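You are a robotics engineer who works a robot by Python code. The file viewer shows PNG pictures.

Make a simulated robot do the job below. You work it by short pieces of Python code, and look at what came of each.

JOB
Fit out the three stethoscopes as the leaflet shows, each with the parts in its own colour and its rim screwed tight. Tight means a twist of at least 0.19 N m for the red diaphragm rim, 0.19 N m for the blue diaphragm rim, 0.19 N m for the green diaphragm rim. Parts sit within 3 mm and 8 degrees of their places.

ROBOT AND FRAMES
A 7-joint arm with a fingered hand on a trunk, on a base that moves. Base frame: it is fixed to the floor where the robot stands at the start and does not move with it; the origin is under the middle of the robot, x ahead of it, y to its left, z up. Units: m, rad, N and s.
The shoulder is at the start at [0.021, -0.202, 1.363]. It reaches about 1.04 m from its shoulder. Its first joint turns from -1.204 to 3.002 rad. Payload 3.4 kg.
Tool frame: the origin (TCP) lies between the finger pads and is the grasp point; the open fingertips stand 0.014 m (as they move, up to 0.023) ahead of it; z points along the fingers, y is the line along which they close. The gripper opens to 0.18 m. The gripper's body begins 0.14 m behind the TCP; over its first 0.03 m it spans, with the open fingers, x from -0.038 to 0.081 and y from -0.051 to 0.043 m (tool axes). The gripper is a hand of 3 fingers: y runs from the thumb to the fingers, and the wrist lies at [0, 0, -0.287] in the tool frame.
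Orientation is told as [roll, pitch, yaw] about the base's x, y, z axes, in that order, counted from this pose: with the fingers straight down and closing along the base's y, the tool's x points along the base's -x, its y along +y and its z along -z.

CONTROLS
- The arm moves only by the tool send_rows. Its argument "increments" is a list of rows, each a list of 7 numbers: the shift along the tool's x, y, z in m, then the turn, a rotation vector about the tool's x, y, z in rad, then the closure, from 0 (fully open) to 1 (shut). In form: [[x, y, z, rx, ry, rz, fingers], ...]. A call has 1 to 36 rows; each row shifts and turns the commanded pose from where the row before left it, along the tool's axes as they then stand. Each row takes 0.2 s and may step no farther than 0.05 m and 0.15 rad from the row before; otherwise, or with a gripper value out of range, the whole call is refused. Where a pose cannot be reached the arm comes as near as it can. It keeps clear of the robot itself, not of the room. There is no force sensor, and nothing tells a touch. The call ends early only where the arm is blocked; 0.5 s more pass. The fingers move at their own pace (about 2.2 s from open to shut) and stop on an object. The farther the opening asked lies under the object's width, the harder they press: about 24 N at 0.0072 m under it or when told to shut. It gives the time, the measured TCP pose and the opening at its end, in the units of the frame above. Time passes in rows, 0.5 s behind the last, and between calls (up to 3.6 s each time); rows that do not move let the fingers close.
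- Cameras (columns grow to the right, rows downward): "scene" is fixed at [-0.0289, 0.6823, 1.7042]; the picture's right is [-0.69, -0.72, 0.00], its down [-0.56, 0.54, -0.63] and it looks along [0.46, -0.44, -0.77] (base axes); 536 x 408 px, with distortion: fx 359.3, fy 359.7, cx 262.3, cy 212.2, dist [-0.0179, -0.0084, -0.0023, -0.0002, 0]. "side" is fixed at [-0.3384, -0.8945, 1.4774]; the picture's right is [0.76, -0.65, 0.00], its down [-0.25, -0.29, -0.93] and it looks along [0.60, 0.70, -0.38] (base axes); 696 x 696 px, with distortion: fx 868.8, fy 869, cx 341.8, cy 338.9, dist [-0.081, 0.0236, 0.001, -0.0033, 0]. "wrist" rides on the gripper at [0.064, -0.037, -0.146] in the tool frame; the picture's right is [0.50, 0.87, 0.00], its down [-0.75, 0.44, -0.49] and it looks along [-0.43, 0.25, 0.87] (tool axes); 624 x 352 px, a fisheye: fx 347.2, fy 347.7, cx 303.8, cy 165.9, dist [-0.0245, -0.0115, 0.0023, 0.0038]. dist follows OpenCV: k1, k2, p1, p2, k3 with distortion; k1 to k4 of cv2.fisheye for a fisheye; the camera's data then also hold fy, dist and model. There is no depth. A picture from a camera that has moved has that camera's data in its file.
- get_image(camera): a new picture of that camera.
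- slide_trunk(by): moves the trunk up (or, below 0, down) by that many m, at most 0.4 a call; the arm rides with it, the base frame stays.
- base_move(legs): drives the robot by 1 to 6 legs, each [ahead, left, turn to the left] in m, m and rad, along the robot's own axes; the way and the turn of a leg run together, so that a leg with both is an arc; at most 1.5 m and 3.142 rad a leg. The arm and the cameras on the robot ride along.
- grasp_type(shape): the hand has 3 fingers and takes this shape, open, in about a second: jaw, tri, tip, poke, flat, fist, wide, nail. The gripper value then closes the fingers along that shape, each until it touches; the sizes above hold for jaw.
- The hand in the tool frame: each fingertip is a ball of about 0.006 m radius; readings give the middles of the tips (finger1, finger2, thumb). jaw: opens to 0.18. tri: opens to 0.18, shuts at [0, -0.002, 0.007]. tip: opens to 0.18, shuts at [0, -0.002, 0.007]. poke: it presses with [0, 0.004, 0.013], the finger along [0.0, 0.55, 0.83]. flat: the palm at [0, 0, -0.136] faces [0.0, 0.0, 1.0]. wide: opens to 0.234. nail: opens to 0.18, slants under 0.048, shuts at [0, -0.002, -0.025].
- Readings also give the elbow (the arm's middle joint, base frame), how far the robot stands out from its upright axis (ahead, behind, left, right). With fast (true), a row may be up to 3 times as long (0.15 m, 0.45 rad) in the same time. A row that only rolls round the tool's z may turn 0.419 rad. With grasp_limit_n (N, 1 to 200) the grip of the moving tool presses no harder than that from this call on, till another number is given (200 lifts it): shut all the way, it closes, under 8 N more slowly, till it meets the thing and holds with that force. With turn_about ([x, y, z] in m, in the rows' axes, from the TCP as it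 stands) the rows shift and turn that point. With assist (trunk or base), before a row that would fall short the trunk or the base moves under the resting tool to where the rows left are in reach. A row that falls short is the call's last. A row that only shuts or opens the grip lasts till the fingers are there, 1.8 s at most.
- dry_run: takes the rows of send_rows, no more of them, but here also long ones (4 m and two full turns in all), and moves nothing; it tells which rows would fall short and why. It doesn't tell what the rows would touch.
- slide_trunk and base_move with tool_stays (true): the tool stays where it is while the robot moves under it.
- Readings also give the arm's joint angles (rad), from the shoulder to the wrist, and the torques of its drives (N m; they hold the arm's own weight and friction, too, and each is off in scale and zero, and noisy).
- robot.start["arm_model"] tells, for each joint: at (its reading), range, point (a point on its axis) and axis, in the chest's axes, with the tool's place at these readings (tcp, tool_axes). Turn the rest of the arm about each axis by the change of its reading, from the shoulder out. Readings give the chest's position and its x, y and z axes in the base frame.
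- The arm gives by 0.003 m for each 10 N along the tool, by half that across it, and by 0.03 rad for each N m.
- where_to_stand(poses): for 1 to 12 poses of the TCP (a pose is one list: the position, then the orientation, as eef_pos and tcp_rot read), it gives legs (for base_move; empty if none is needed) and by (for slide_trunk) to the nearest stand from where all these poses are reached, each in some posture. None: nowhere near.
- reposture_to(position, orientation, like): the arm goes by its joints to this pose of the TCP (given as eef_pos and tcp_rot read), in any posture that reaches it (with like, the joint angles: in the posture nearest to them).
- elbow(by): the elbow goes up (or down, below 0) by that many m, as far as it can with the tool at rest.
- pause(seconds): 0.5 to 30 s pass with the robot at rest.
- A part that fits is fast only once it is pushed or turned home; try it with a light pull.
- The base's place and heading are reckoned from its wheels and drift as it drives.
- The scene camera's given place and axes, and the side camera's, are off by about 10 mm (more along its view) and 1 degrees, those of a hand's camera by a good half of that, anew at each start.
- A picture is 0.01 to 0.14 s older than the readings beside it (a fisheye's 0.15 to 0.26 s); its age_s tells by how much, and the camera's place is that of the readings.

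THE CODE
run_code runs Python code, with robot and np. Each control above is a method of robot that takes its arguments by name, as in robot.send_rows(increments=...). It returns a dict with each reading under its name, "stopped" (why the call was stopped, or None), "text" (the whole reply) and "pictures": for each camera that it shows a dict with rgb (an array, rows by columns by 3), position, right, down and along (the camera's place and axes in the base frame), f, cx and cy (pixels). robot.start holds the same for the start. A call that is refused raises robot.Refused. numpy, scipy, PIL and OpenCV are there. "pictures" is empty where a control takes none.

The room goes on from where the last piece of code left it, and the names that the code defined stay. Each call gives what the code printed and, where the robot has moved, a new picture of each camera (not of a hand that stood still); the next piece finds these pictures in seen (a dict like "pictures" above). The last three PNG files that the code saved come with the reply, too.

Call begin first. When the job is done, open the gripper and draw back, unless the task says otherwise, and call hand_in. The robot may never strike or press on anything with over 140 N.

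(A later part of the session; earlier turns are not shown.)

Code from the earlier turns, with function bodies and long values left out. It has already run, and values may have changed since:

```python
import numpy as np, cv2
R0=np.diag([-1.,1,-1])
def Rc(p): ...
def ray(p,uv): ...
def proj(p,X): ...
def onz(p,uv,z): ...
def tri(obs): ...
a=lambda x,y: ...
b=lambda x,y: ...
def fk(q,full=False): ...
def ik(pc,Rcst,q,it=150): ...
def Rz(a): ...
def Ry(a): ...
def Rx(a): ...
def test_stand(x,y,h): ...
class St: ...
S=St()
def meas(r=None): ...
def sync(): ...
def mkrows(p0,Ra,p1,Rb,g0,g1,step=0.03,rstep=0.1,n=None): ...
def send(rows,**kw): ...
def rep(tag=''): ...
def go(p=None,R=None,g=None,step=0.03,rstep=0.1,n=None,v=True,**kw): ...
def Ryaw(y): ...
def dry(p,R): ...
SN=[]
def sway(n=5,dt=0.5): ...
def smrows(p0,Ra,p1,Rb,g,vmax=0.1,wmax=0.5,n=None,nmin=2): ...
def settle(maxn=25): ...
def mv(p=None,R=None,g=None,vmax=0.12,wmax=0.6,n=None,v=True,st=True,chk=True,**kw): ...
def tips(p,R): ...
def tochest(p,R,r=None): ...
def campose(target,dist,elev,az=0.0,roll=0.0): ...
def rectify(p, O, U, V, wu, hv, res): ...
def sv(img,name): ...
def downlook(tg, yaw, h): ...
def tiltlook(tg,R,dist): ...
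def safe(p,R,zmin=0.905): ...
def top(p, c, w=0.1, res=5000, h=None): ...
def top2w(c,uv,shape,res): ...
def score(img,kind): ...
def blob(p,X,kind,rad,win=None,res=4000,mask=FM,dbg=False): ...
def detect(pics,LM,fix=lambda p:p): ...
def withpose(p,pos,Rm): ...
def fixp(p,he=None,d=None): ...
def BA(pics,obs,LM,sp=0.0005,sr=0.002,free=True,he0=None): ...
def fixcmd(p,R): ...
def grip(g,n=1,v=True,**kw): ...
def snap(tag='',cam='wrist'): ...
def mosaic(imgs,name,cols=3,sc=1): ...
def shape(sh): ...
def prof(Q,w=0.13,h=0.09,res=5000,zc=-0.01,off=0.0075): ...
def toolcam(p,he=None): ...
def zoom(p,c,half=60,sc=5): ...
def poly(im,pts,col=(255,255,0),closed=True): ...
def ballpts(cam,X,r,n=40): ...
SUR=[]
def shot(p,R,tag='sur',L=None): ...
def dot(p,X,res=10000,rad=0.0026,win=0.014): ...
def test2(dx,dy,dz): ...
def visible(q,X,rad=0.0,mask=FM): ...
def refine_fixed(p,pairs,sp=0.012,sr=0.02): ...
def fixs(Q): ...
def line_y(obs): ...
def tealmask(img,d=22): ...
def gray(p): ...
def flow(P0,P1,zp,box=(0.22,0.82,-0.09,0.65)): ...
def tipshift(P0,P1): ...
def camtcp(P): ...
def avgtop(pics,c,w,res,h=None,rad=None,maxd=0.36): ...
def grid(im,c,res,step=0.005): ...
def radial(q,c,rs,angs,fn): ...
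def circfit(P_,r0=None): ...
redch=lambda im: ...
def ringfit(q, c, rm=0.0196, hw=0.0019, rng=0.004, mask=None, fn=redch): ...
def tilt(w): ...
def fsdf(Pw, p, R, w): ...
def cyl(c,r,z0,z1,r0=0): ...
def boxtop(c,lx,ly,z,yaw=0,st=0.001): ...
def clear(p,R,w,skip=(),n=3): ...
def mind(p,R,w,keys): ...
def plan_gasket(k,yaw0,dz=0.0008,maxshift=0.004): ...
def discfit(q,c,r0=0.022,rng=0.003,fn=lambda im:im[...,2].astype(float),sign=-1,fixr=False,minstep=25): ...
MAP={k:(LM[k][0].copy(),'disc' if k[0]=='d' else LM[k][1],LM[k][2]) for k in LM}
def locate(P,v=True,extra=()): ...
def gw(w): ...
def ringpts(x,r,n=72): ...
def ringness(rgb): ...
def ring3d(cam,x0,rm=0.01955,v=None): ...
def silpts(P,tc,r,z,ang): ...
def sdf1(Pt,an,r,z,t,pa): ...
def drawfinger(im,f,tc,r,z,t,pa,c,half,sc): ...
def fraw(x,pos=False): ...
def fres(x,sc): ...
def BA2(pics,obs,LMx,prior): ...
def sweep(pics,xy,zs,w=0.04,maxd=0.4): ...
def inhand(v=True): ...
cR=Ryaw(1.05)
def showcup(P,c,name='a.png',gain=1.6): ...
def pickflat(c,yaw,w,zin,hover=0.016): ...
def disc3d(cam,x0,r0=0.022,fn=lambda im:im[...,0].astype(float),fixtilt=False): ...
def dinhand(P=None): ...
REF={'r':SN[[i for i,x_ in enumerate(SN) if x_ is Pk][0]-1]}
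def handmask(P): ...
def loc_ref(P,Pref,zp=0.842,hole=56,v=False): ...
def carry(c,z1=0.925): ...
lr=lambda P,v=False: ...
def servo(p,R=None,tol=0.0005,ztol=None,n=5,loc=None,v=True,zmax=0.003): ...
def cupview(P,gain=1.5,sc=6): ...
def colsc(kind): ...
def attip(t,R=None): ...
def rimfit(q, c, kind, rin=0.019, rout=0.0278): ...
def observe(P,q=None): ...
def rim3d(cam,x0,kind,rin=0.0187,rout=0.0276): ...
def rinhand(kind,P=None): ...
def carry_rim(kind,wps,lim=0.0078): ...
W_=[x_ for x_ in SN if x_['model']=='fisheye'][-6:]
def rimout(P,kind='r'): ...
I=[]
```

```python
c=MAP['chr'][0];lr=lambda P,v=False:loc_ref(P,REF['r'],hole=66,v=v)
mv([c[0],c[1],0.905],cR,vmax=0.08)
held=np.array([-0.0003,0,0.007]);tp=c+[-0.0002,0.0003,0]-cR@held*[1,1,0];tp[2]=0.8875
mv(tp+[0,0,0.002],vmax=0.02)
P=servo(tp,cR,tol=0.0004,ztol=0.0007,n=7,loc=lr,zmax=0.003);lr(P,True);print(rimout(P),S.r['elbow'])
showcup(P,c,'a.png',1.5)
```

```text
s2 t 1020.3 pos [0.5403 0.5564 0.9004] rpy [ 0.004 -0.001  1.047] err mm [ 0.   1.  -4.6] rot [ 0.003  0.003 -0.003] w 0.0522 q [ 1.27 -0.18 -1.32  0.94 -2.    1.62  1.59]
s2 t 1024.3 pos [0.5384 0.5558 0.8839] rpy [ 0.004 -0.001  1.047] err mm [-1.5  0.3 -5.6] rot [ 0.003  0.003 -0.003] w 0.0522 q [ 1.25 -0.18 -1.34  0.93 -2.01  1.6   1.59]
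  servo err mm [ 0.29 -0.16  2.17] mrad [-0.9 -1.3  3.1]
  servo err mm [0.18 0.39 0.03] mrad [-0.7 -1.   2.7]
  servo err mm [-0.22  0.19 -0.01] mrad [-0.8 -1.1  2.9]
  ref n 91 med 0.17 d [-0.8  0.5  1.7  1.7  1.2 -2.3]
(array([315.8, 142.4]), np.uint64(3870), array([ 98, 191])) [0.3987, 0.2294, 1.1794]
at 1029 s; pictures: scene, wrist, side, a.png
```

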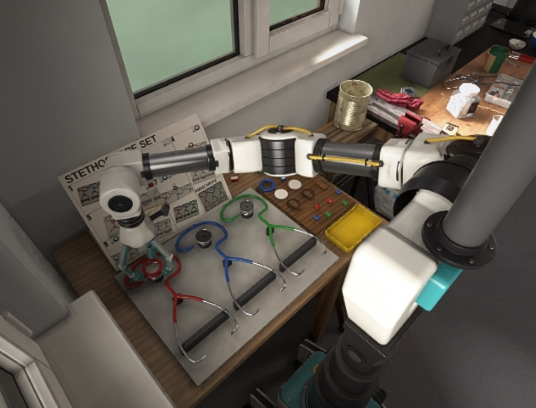

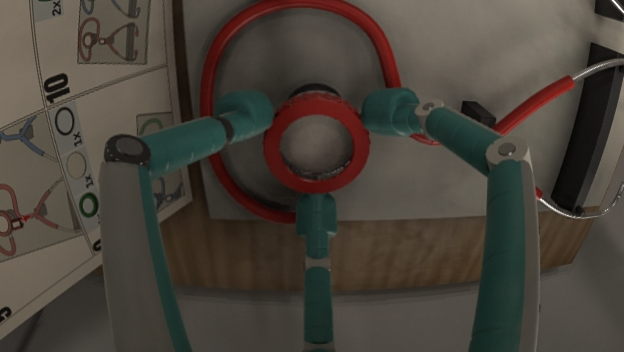

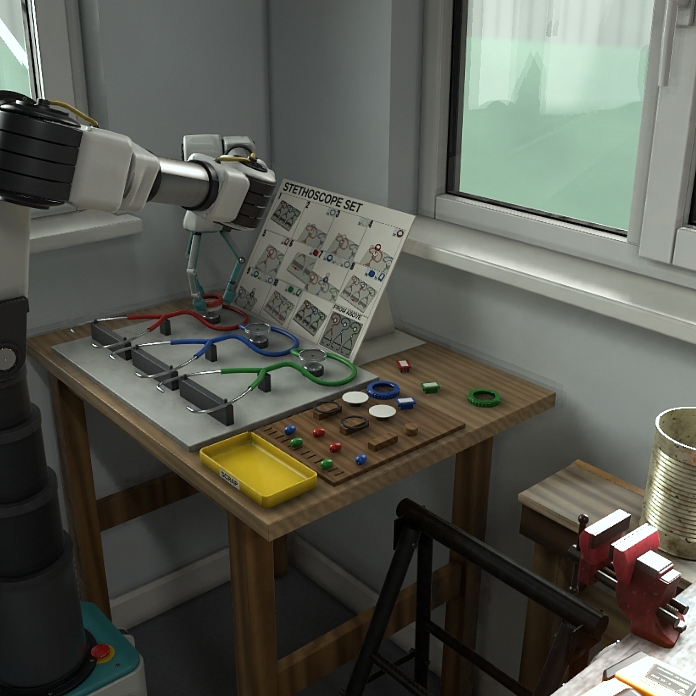

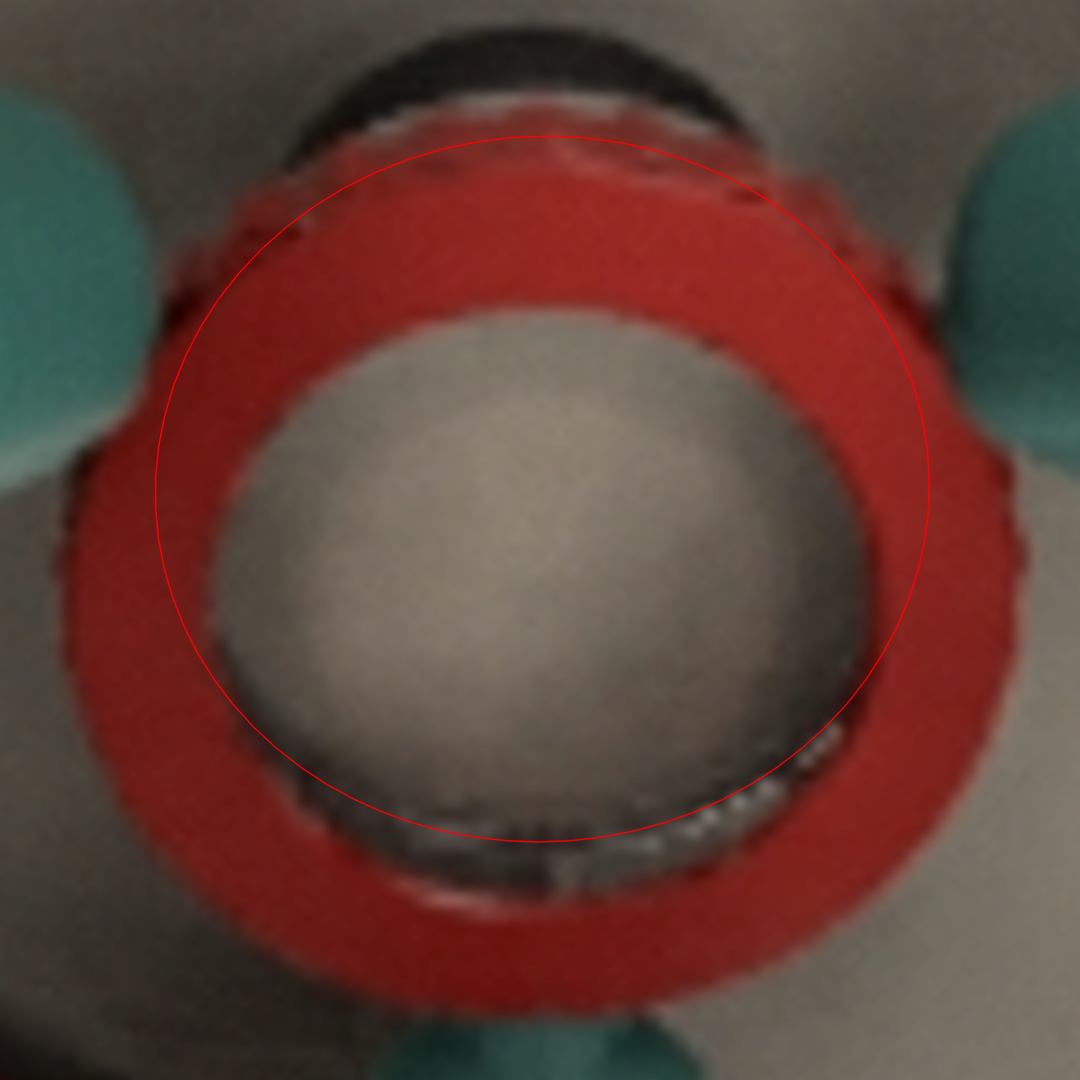

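```python
P=snap();loc_ref(P,REF['r'],hole=66,v=True);print(P['tcp'][0]);sv(P['rgb'],'a.png');showcup(P,MAP['chr'][0],'b.png')
Q=snap(cam='scene');sv(Q['rgb'],'c.png')
```

```text
  ref n 91 med 0.16 d [-0.8  0.5  1.7  1.7  1.3 -2.2]
[0.5401 0.5553 0.8875]
at 1029 s; pictures: a.png, b.png, c.png
```

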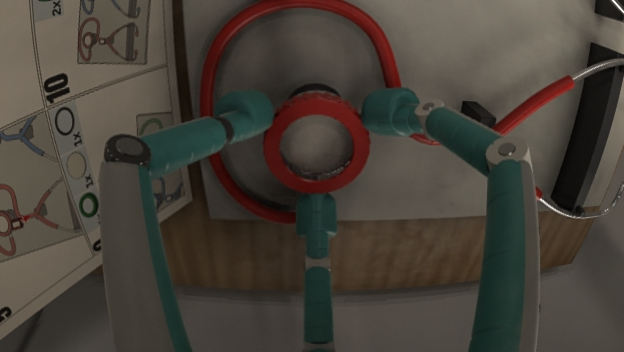

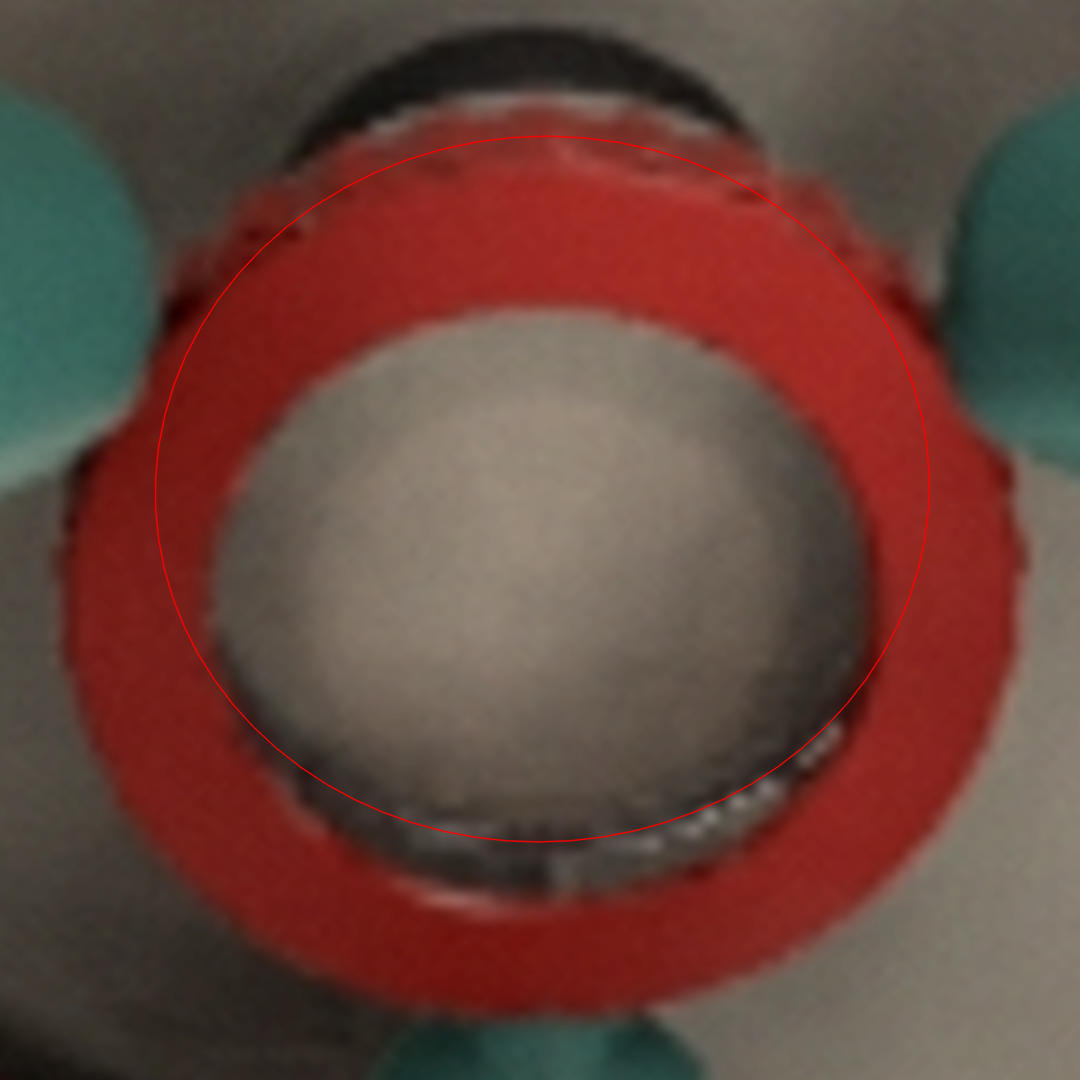

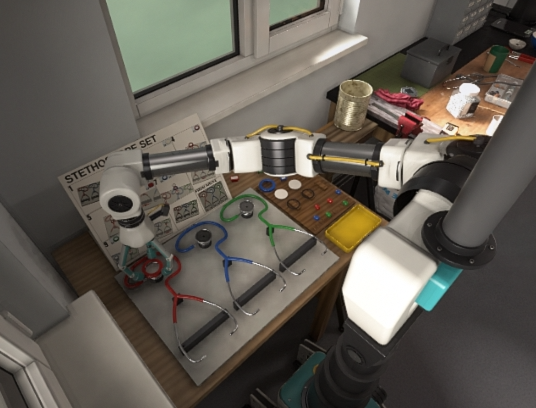

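```python
c=MAP['chr'][0];lr=lambda P,v=False:loc_ref(P,REF['r'],hole=66,v=v)
def chk(tag=''):
    P=snap();pt,Rt=lr(P);print(tag,'cmd',np.round(S.p,4),'vis',np.round(pt,4),'eef',S.r['eef_pos'],'rim',rimout(P),'w',S.r['gripper_width'],'tq',S.r['joint torques']);return P
P0=chk()
L=[P0]
for dz in [0.002,0.002,0.0015]:
    mv(S.p-[0,0,dz],n=3,v=False);L.append(chk())
mosaic([cupview(p,sc=4) for p in L],'a.png',cols=2)
```

```text
cmd [0.5403 0.5556 0.8915] vis [0.5401 0.5553 0.8875] eef [0.5383, 0.5553, 0.8856] rim (array([315.8, 142.4]), np.uint64(3896), array([ 98, 191])) w 0.0527 tq [23.76, -4.56, 7.73, 3.19, 0.67, 0.11, -0.02]
 cmd [0.5403 0.5556 0.8895] vis [0.5405 0.5554 0.8856] eef [0.5404, 0.556, 0.8845] rim (array([315.9, 142.2]), np.uint64(3877), array([ 97, 191])) w 0.0527 tq [23.41, -4.27, 7.68, 3.41, 0.67, 0.12, 0.06]
 cmd [0.5403 0.5556 0.8875] vis [0.5395 0.5553 0.8838] eef [0.5386, 0.5555, 0.8828] rim (array([315.7, 141.5]), np.uint64(3947), array([ 97, 191])) w 0.0529 tq [23.16, -4.94, 7.74, 3.26, 0.77, 0.1, 0.0]
 cmd [0.5403 0.5556 0.886 ] vis [0.5404 0.5554 0.8833] eef [0.5395, 0.5555, 0.8822] rim (array([315.6, 140.2]), np.uint64(3788), array([ 97, 190])) w 0.0521 tq [23.24, -5.03, 7.72, 2.74, 0.43, -0.57, 0.0]
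at 1037 s; pictures: scene, wrist, side, a.png
```

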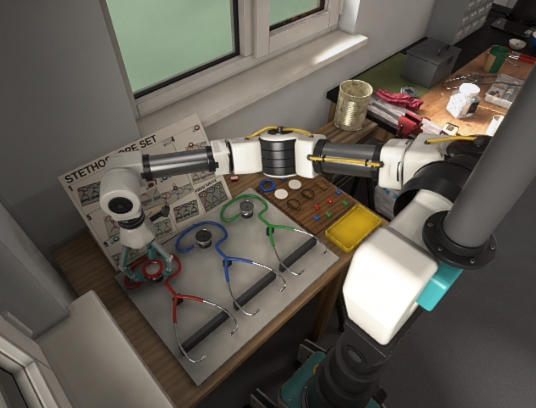

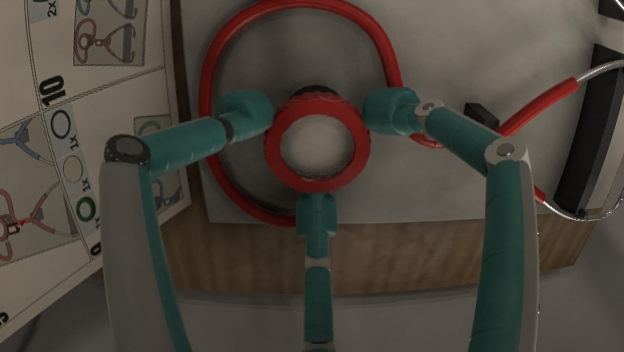

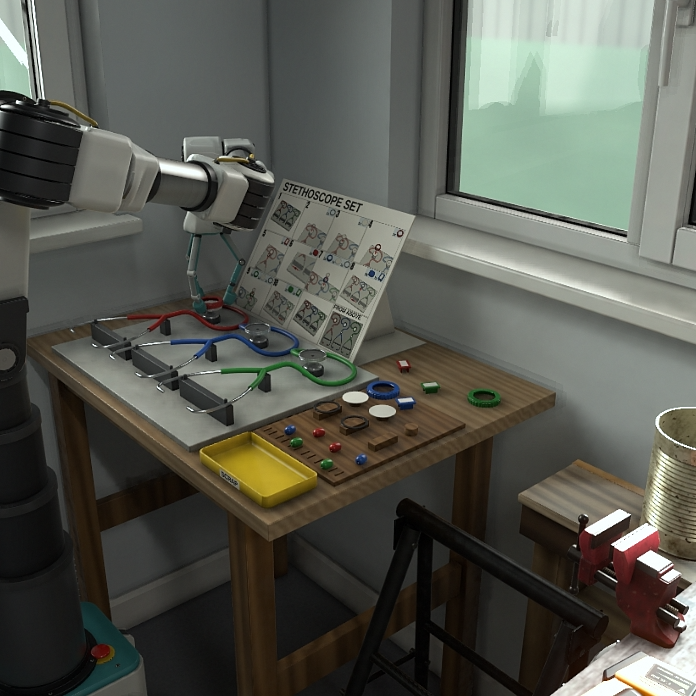

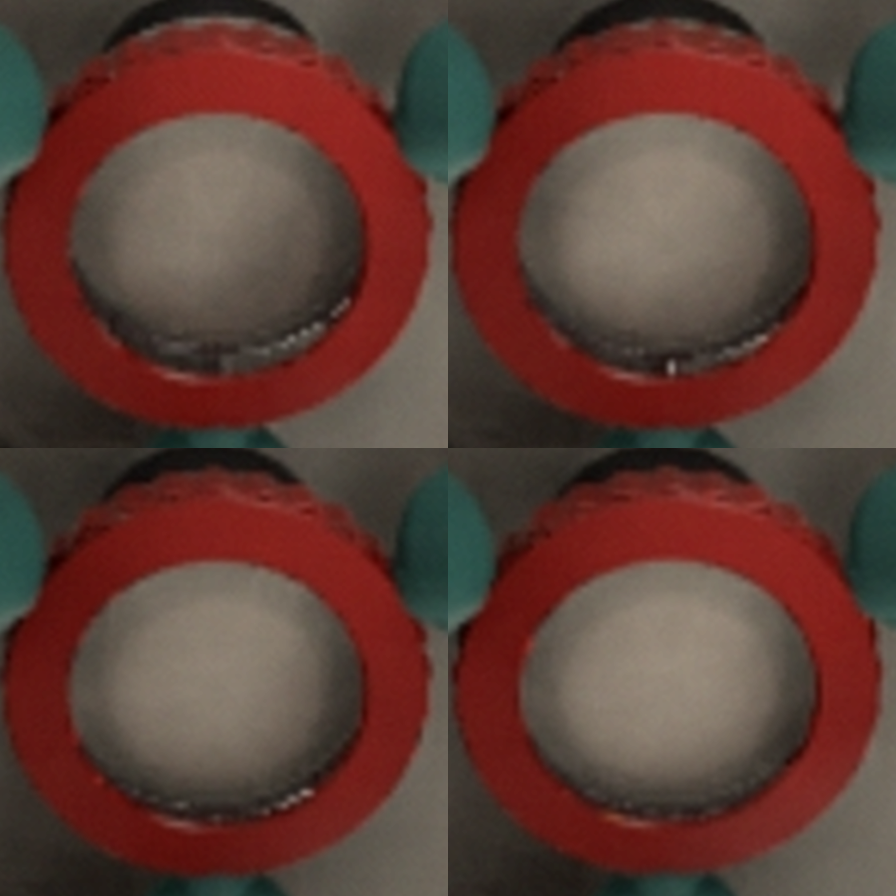

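```python
def roll(a,dz=0.0,n=None,st=True):
    n=n or max(2,int(np.ceil(abs(a)/0.14)))
    r=send([[0,0,float(dz/n),0,0,float(a/n),S.g]]*n)
    if st: settle()
    return r
def chk2(tag=''):
    P=snap();pt,Rt=camtcp(P);print(tag,'cmd',np.round(S.p,4),'cam',np.round(pt,4),'eef',S.r['eef_pos'],'rot',S.r['tcp_rot'],'rim',rimout(P)[0],rimout(P)[2],'w',S.r['gripper_width'],'q7',S.r['joint angles'][6],'tq',S.r['joint torques']);return P
L=[chk2()]
for i in range(3):
    roll(0.4);L.append(chk2())
mosaic([cupview(p,sc=4) for p in L],'a.png',cols=2)
```

```text
cmd [0.5403 0.5556 0.886 ] cam [0.5416 0.5554 0.8822] eef [0.5395, 0.5555, 0.8822] rot [0.002, 0.002, 1.048] rim [315.9 140.5] [ 97 190] w 0.0521 q7 1.583 tq [23.24, -5.03, 7.72, 2.74, 0.43, -0.57, 0.0]
 cmd [0.5403 0.5556 0.886 ] cam [0.5407 0.5556 0.8816] eef [0.5396, 0.5565, 0.8815] rot [0.006, 0.003, 0.652] rim [316.7 143.6] [ 99 191] w 0.0518 q7 1.976 tq [23.52, -4.84, 8.16, 3.78, 0.67, 0.03, 0.0]
 cmd [0.5403 0.5556 0.886 ] cam [0.5416 0.5557 0.8809] eef [0.539, 0.5559, 0.8818] rot [0.002, 0.003, 0.247] rim [318.4 146.3] [ 94 191] w 0.0518 q7 2.367 tq [23.25, -5.34, 7.87, 3.8, 0.71, 0.13, 0.01]
 cmd [0.5403 0.5556 0.886 ] cam [0.5395 0.5538 0.8825] eef [0.5396, 0.5567, 0.8814] rot [0.001, 0.004, -0.147] rim [314.4 145.1] [ 96 191] w 0.0528 q7 2.751 tq [23.36, -5.33, 7.53, 4.15, 0.73, 0.09, -0.03]
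at 1046 s; pictures: scene, wrist, side, a.png
```

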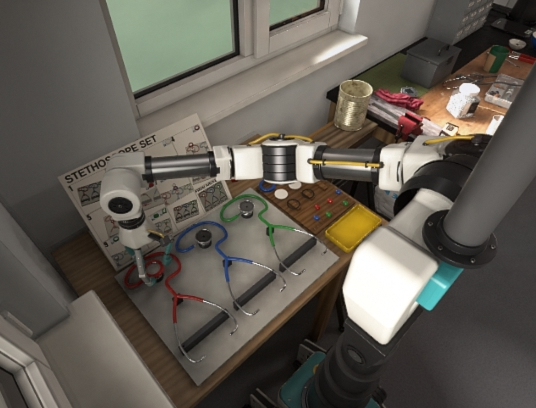

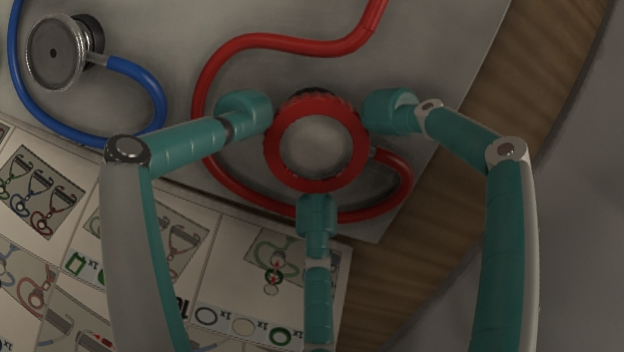

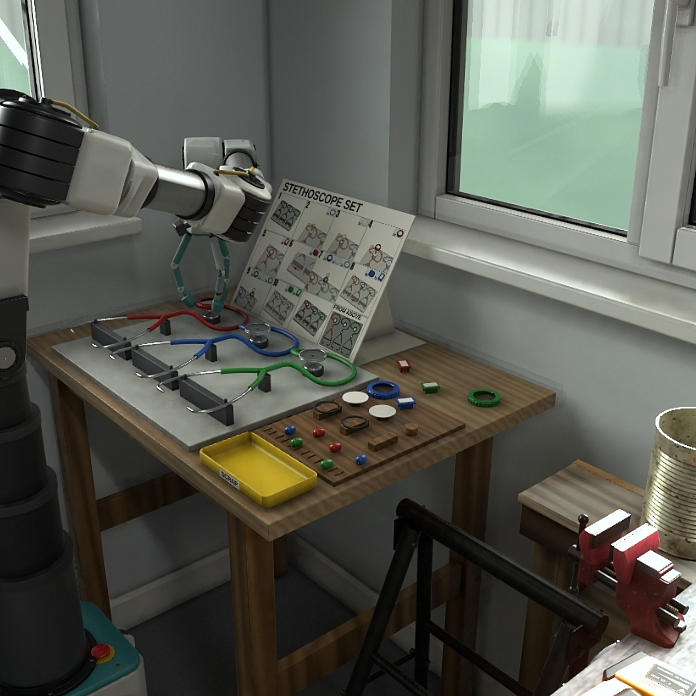

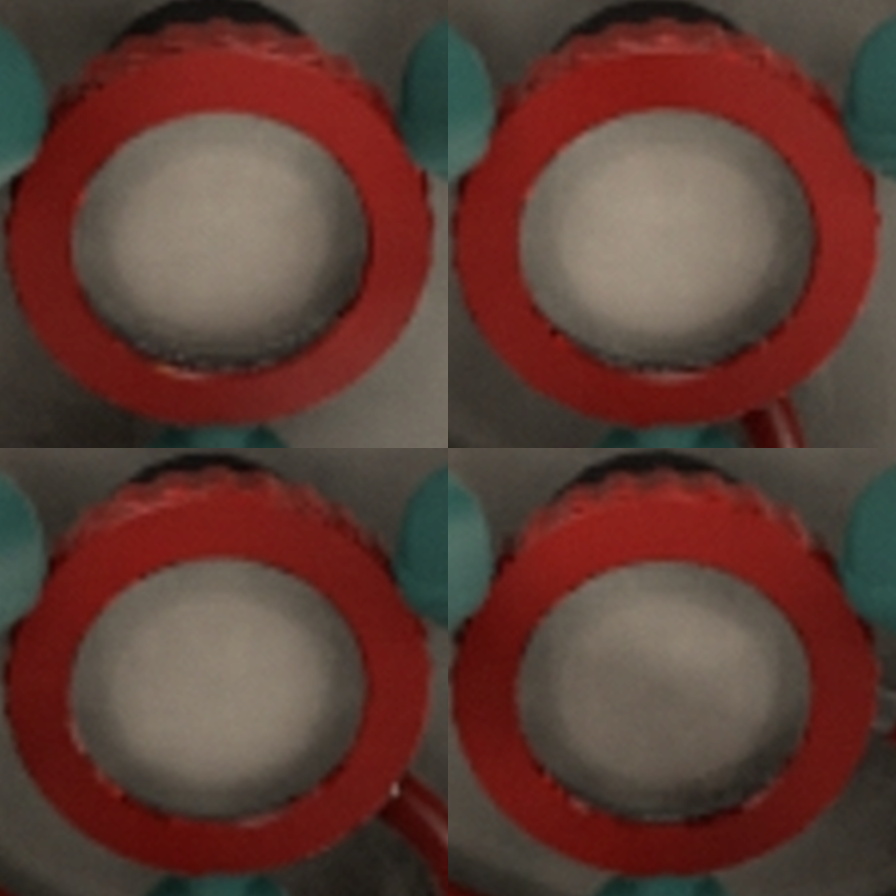

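```python
L=[chk2()]
for i in range(2):
    mv(S.p-[0,0,0.0012],n=3,v=False);L.append(chk2())
mosaic([cupview(p,sc=4) for p in L],'a.png',cols=3)
for p in L: print(rinhand('r',p)[1][:3])
```

```text
cmd [0.5403 0.5556 0.886 ] cam [0.5395 0.5538 0.8825] eef [0.5396, 0.5567, 0.8814] rot [0.001, 0.004, -0.147] rim [314.3 145. ] [ 95 191] w 0.0528 q7 2.751 tq [23.36, -5.33, 7.53, 4.15, 0.73, 0.09, -0.03]
 cmd [0.5403 0.5556 0.8848] cam [0.5385 0.5568 0.8813] eef [0.5397, 0.5566, 0.8812] rot [0.001, 0.004, -0.147] rim [314.7 144.4] [ 96 191] w 0.0527 q7 2.752 tq [23.26, -5.06, 7.5, 4.21, 0.7, -0.01, 0.01]
 cmd [0.5403 0.5556 0.8836] cam [0.5405 0.5545 0.8794] eef [0.5395, 0.5562, 0.8801] rot [0.001, 0.004, -0.147] rim [314.2 143.9] [ 95 191] w 0.0527 q7 2.751 tq [23.18, -5.74, 7.67, 4.26, 0.77, -0.03, 0.03]
rim in hand mm [-0.  -0.9  5.8] tilt [-0.007  0.015] w 0.0528 tq7 -0.03
[-0.     -0.0009  0.0058]
rim in hand mm [ 0.2 -1.   5.3] tilt [-0.006  0.016] w 0.0527 tq7 0.01
[ 0.0002 -0.001   0.0053]
rim in hand mm [ 0.1 -1.2  5.7] tilt [-0.007  0.004] w 0.0527 tq7 0.03
[ 0.0001 -0.0012  0.0057]
at 1053 s; pictures: scene, wrist, side, a.png
```

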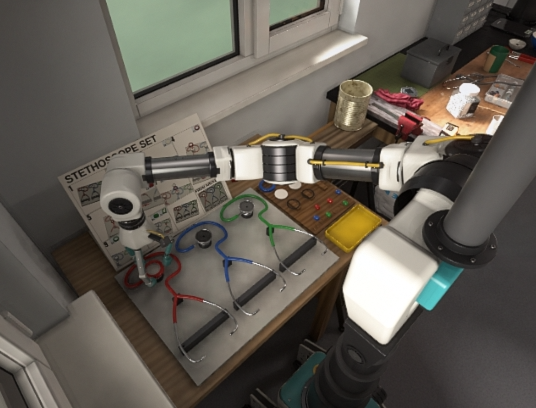

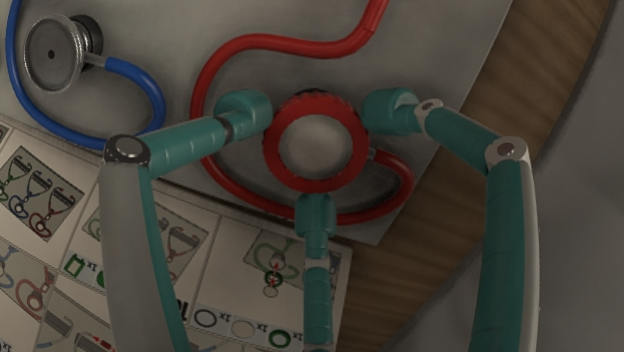

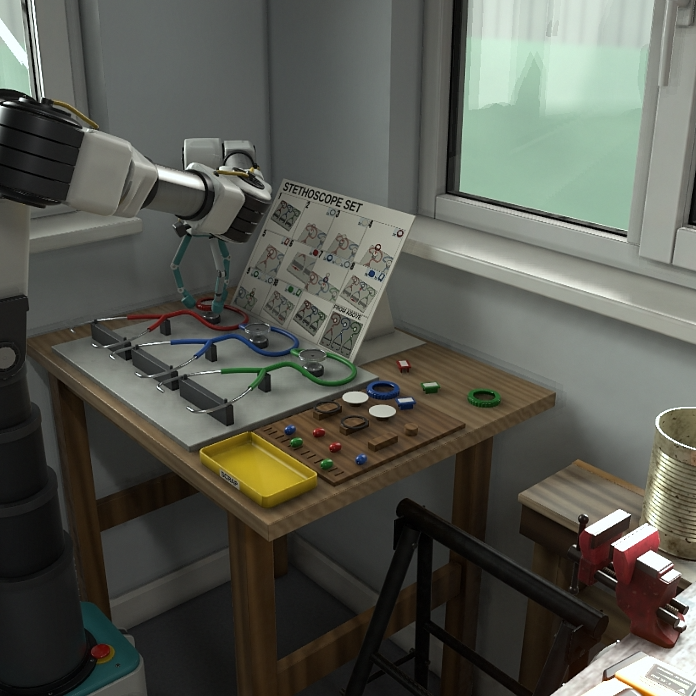

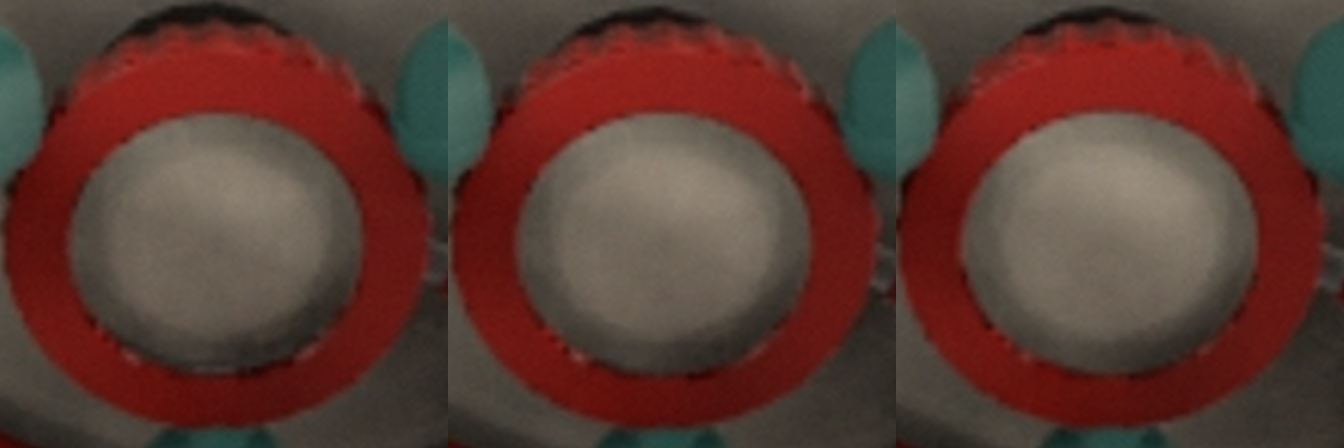

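```python
R0=L[0];locate(R0)
def chk3(Pref,tag=''):
    P=snap();pt,Rt=loc_ref(P,Pref,hole=66);x=rim3d(toolcam(P),[0,0,0.007,0,0],'r')
    print(tag,'cmd',np.round(S.p,4),'vis',np.round(pt,4),'eef',S.r['eef_pos'],'rim',np.round(x[:3]*1000,1),'w',S.r['gripper_width'],'tq',S.r['joint torques']);return P
print(R0['tcp'][0])
for p in L[1:]: print(loc_ref(p,R0,hole=66)[0])
for i in range(2):
    mv(S.p-[0,0,0.0012],n=3,v=False);L.append(chk3(R0))
mosaic([cupview(p,sc=4) for p in L[-3:]],'a.png',cols=3)
```

```text
Traceback (most recent call last):
  File "code92", line 1, in <module>
    R0=L[0];locate(R0)
            ~~~~~~^^^^
  File "code43", line 37, in locate
    o=observe(P);pt,Rt=camtcp(P);pe,Re=meas(P['last'])
                                       ~~~~^^^^^^^^^^^
  File "code6", line 8, in meas
    return np.array(r['eef_pos']),R_of(r['tcp_rot'])
                                  ~~~~^^^^^^^^^^^^^^
  File "code2", line 5, in R_of
    def R_of(rpy): return Rot.from_euler('xyz',rpy).as_matrix()@R0
                          ~~~~~~~~~~~~~~~~~~~~~~~~~~~~~~~~~~~~~^~~
ValueError: matmul: Input operand 1 does not have enough dimensions (has 0, gufunc core with signature (n?,k),(k,m?)->(n?,m?) requires 1)
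at 1053 s; pictures: none, as the robot has not moved
```

```python
R0=np.diag([-1.,1,-1]);print(Ryaw(0),np.round(meas()[1]-S.R,3))
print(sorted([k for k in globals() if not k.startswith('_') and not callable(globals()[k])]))
PR=L[0];locate(PR)
def chk3(Pref,tag=''):
    P=snap();pt,Rt=loc_ref(P,Pref,hole=66);x=rim3d(toolcam(P),[0,0,0.007,0,0],'r')
    print(tag,'cmd',np.round(S.p,4),'vis',np.round(pt,4),'eef',S.r['eef_pos'],'rim',np.round(x[:3]*1000,1),'w',S.r['gripper_width'],'tq',S.r['joint torques']);return P
print(PR['tcp'][0])
for p in L[1:]: print(loc_ref(p,PR,hole=66)[0])
for i in range(2):
    mv(S.p-[0,0,0.0012],n=3,v=False);L.append(chk3(PR))
mosaic([cupview(p,sc=4) for p in L[-3:]],'a.png',cols=3)
```

```text
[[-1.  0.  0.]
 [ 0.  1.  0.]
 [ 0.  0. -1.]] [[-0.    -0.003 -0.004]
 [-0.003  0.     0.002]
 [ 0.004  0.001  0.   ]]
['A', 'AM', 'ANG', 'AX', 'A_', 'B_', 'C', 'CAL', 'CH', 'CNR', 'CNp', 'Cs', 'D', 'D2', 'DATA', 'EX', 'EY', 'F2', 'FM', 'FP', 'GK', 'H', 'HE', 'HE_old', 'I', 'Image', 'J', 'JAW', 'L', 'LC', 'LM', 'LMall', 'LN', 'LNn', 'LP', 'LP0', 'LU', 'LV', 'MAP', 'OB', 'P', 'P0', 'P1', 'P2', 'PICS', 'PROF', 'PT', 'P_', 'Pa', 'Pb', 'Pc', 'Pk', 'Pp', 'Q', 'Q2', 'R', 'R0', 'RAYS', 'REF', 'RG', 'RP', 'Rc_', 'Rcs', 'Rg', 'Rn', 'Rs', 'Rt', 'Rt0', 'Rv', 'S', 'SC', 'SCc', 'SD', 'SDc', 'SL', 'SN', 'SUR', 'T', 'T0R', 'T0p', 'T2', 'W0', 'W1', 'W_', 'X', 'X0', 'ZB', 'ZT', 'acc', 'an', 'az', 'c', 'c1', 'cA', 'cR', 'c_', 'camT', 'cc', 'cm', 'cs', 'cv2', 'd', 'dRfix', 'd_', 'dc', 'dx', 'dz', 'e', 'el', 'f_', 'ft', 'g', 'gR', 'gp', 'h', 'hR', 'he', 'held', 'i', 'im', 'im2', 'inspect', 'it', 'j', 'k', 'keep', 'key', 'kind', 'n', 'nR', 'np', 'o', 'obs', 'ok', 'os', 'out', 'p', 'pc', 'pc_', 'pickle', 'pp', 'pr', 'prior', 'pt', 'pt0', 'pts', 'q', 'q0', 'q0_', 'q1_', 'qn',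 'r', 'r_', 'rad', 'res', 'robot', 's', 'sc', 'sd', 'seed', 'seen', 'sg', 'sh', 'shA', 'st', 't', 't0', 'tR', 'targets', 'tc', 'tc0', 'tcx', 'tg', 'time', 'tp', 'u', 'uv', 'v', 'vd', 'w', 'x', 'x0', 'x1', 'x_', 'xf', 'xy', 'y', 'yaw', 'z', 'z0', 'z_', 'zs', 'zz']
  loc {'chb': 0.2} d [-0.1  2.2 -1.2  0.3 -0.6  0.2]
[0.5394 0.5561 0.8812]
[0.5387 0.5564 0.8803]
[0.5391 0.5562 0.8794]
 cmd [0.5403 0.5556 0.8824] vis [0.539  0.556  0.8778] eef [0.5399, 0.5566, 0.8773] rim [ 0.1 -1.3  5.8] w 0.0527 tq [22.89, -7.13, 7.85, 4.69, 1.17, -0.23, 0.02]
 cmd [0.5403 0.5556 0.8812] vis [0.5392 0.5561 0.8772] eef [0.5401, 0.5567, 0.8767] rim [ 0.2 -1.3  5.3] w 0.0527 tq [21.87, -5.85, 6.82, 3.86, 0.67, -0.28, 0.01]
at 1058 s; pictures: scene, wrist, side, a.png
```

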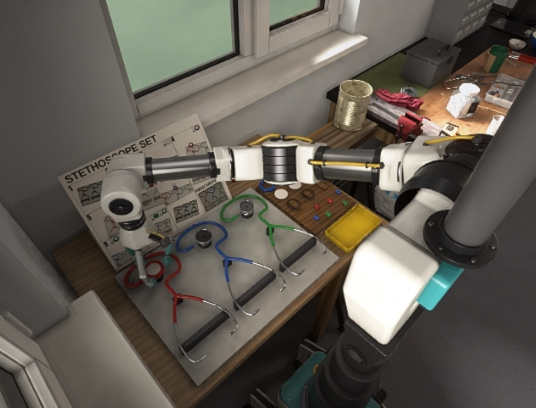

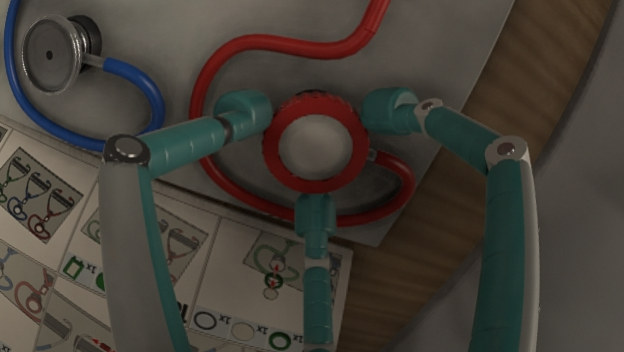

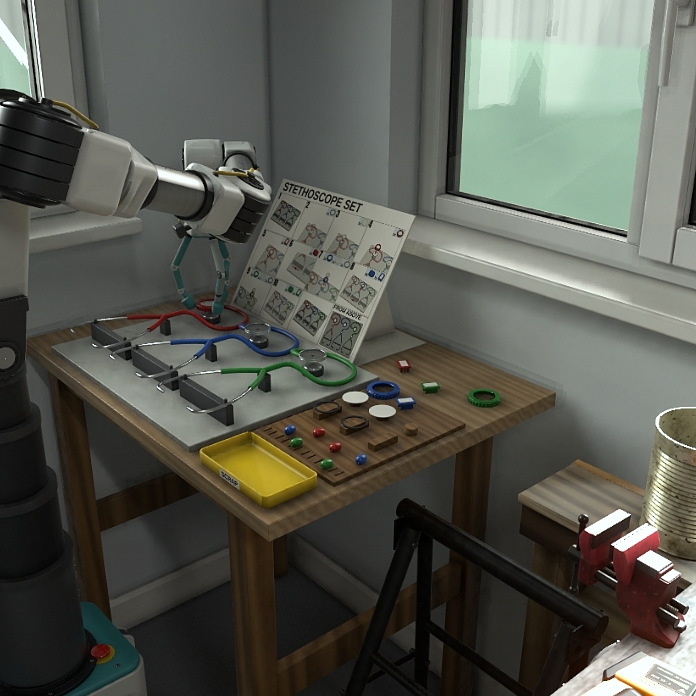

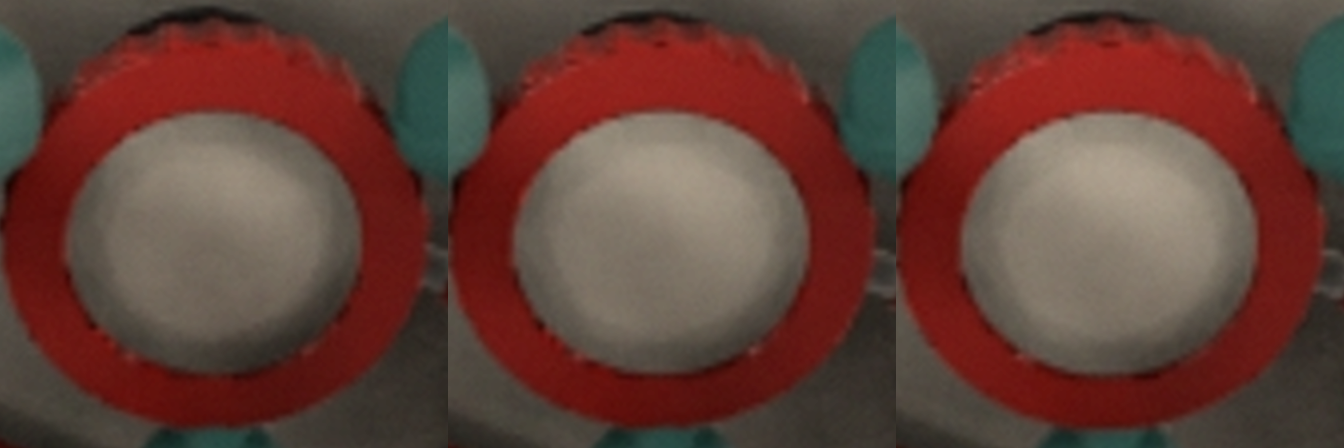

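```python
roll(0.15);Pa=chk3(PR)
grip(gw(0.068),2);Pb=snap();print(loc_ref(Pb,Pa,hole=66)[0],np.round(rim3d(Pb['q'],np.r_[c+[0,0,0.007],0,0],'r'),4))
zr=S.p[2]
mv(S.p+[0,0,0.02],vmax=0.04,v=False)
Pc=snap();loc_ref(Pc,Pb,hole=66);print(Pc['tcp'][0],np.round(rim3d(Pc['q'],np.r_[c+[0,0,0.007],0,0],'r'),4))
mosaic([cupview(p,sc=4) for p in [Pa,Pb,Pc]],'a.png',cols=3);rep()
```

```text
cmd [0.5403 0.5556 0.8812] vis [0.539  0.5564 0.8777] eef [0.5401, 0.5567, 0.8769] rim [ 0.  -1.2  5.8] w 0.0522 tq [21.71, -5.44, 6.62, 4.19, 0.7, -0.1, 0.05]
g 0.6222222222222222 w 0.0671 [[0.0348, 0.0198, 0.0078], [-0.0346, 0.02, 0.0073], [-0.0001, -0.0396, 0.0071]]
[0.5394 0.5566 0.8767] [ 0.5387  0.5552  0.8719  0.0049 -0.0008]
[0.5387 0.5559 0.8973] [ 0.5386  0.5551  0.8721 -0.0018  0.0014]
 t 1066.0 pos [0.5394 0.5558 0.8974] rpy [ 0.001  0.002 -0.3  ] err mm [-0.9  0.2 -3.8] rot [ 0.002  0.002 -0.   ] w 0.0671 q [ 1.2  -0.19 -1.21  0.95 -2.13  1.68  2.92]
at 1066 s; pictures: scene, wrist, side, a.png
```

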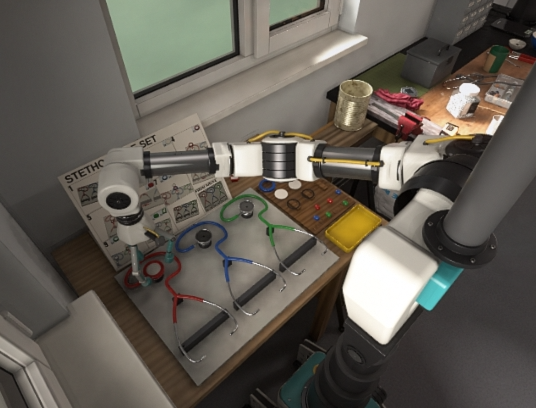

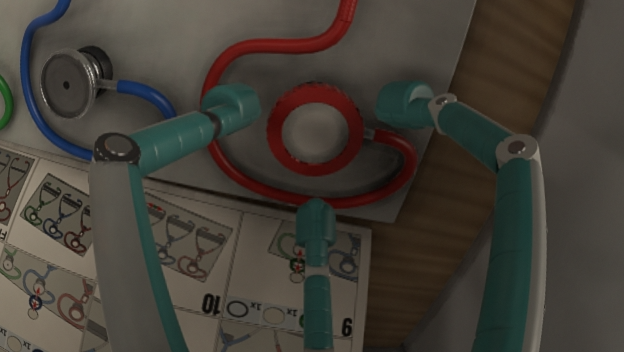

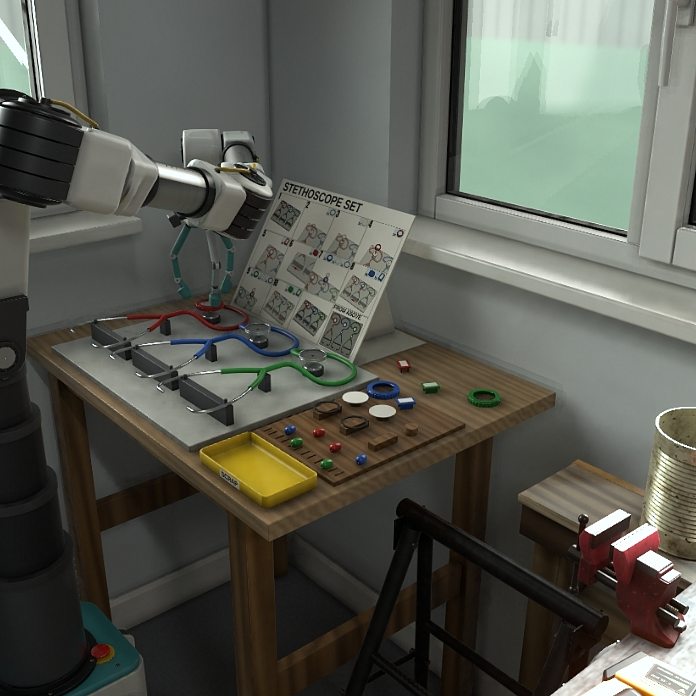

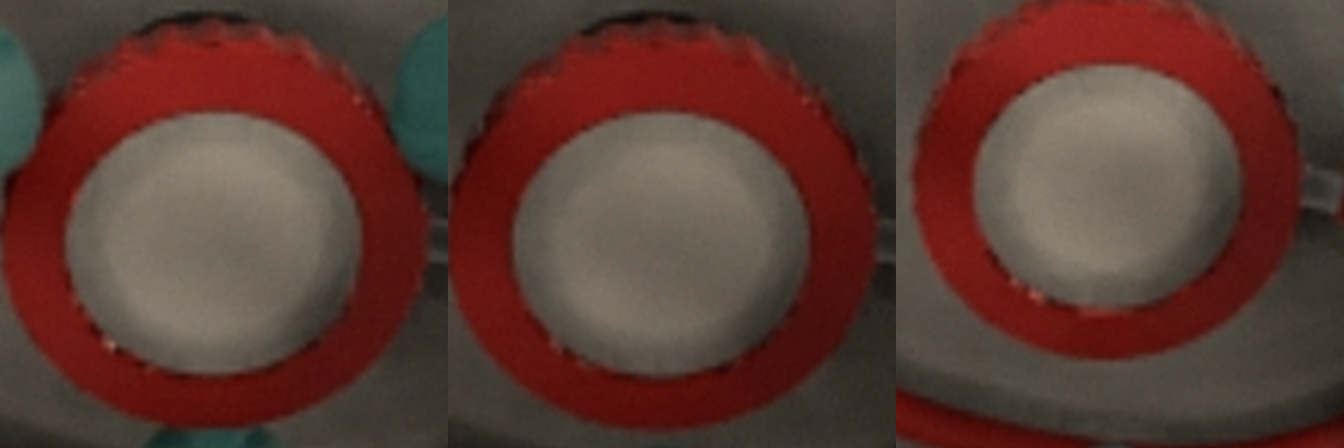

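```python
print(robot.dry_run(increments=[[0,0,0,0,0,-0.28,S.g]]*20)['text'])
def rimtool(P,z=0.026,kind='r'):
    x=rim3d(toolcam(P),[0,0,z,0,0],kind);Rm=P['cmd'][1];return x,Rm@x[:3]
print(np.round(rimtool(Pc)[1]*1000,1))
LL=[]
for i in range(4):
    roll(-1.4,n=7);P=snap();LL.append(P);x,wv=rimtool(P);print('q',np.round(S.r['joint angles'],2),'tool',np.round(x[:3]*1000,1),'world',np.round(wv*1000,1),np.round(x[3:],3),S.r['eef_pos'],S.r['joint torques'][6])
mosaic([p['rgb'] for p in LL],'a.png',cols=2)
```

```text
every row is in reach
fingertips at the last pose, as now bent (base frame): [[0.537, 0.596, 0.888], [0.576, 0.538, 0.889], [0.506, 0.533, 0.889]]
[  0.   -0.8 -25.1]
q [ 1.27 -0.18 -1.34  0.93 -1.99  1.61  1.54] tool [ 0.7 -1.6 24.7] world [  1.1  -1.4 -24.7] [ 0.009 -0.029] [0.5393, 0.5555, 0.8966] 0.03
q [ 1.32 -0.17 -1.42  0.92 -1.9   1.56  0.16] tool [ 0.9 -0.  25.6] world [  0.7  -0.5 -25.6] [-0.017 -0.002] [0.5404, 0.5557, 0.8969] 0.01
q [ 1.35 -0.17 -1.49  0.92 -1.83  1.53 -1.23] tool [ 0.8  0.  24.4] world [  0.6   0.5 -24.4] [0.031 0.002] [0.5389, 0.5564, 0.8968] -0.01
q [ 1.39 -0.17 -1.56  0.92 -1.76  1.49 -2.63] tool [-0.1 -0.7 25.4] world [ -0.5  -0.4 -25.4] [-0.007 -0.012] [0.5401, 0.5562, 0.8976] 0.03
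at 1083 s; pictures: scene, wrist, side, a.png
```

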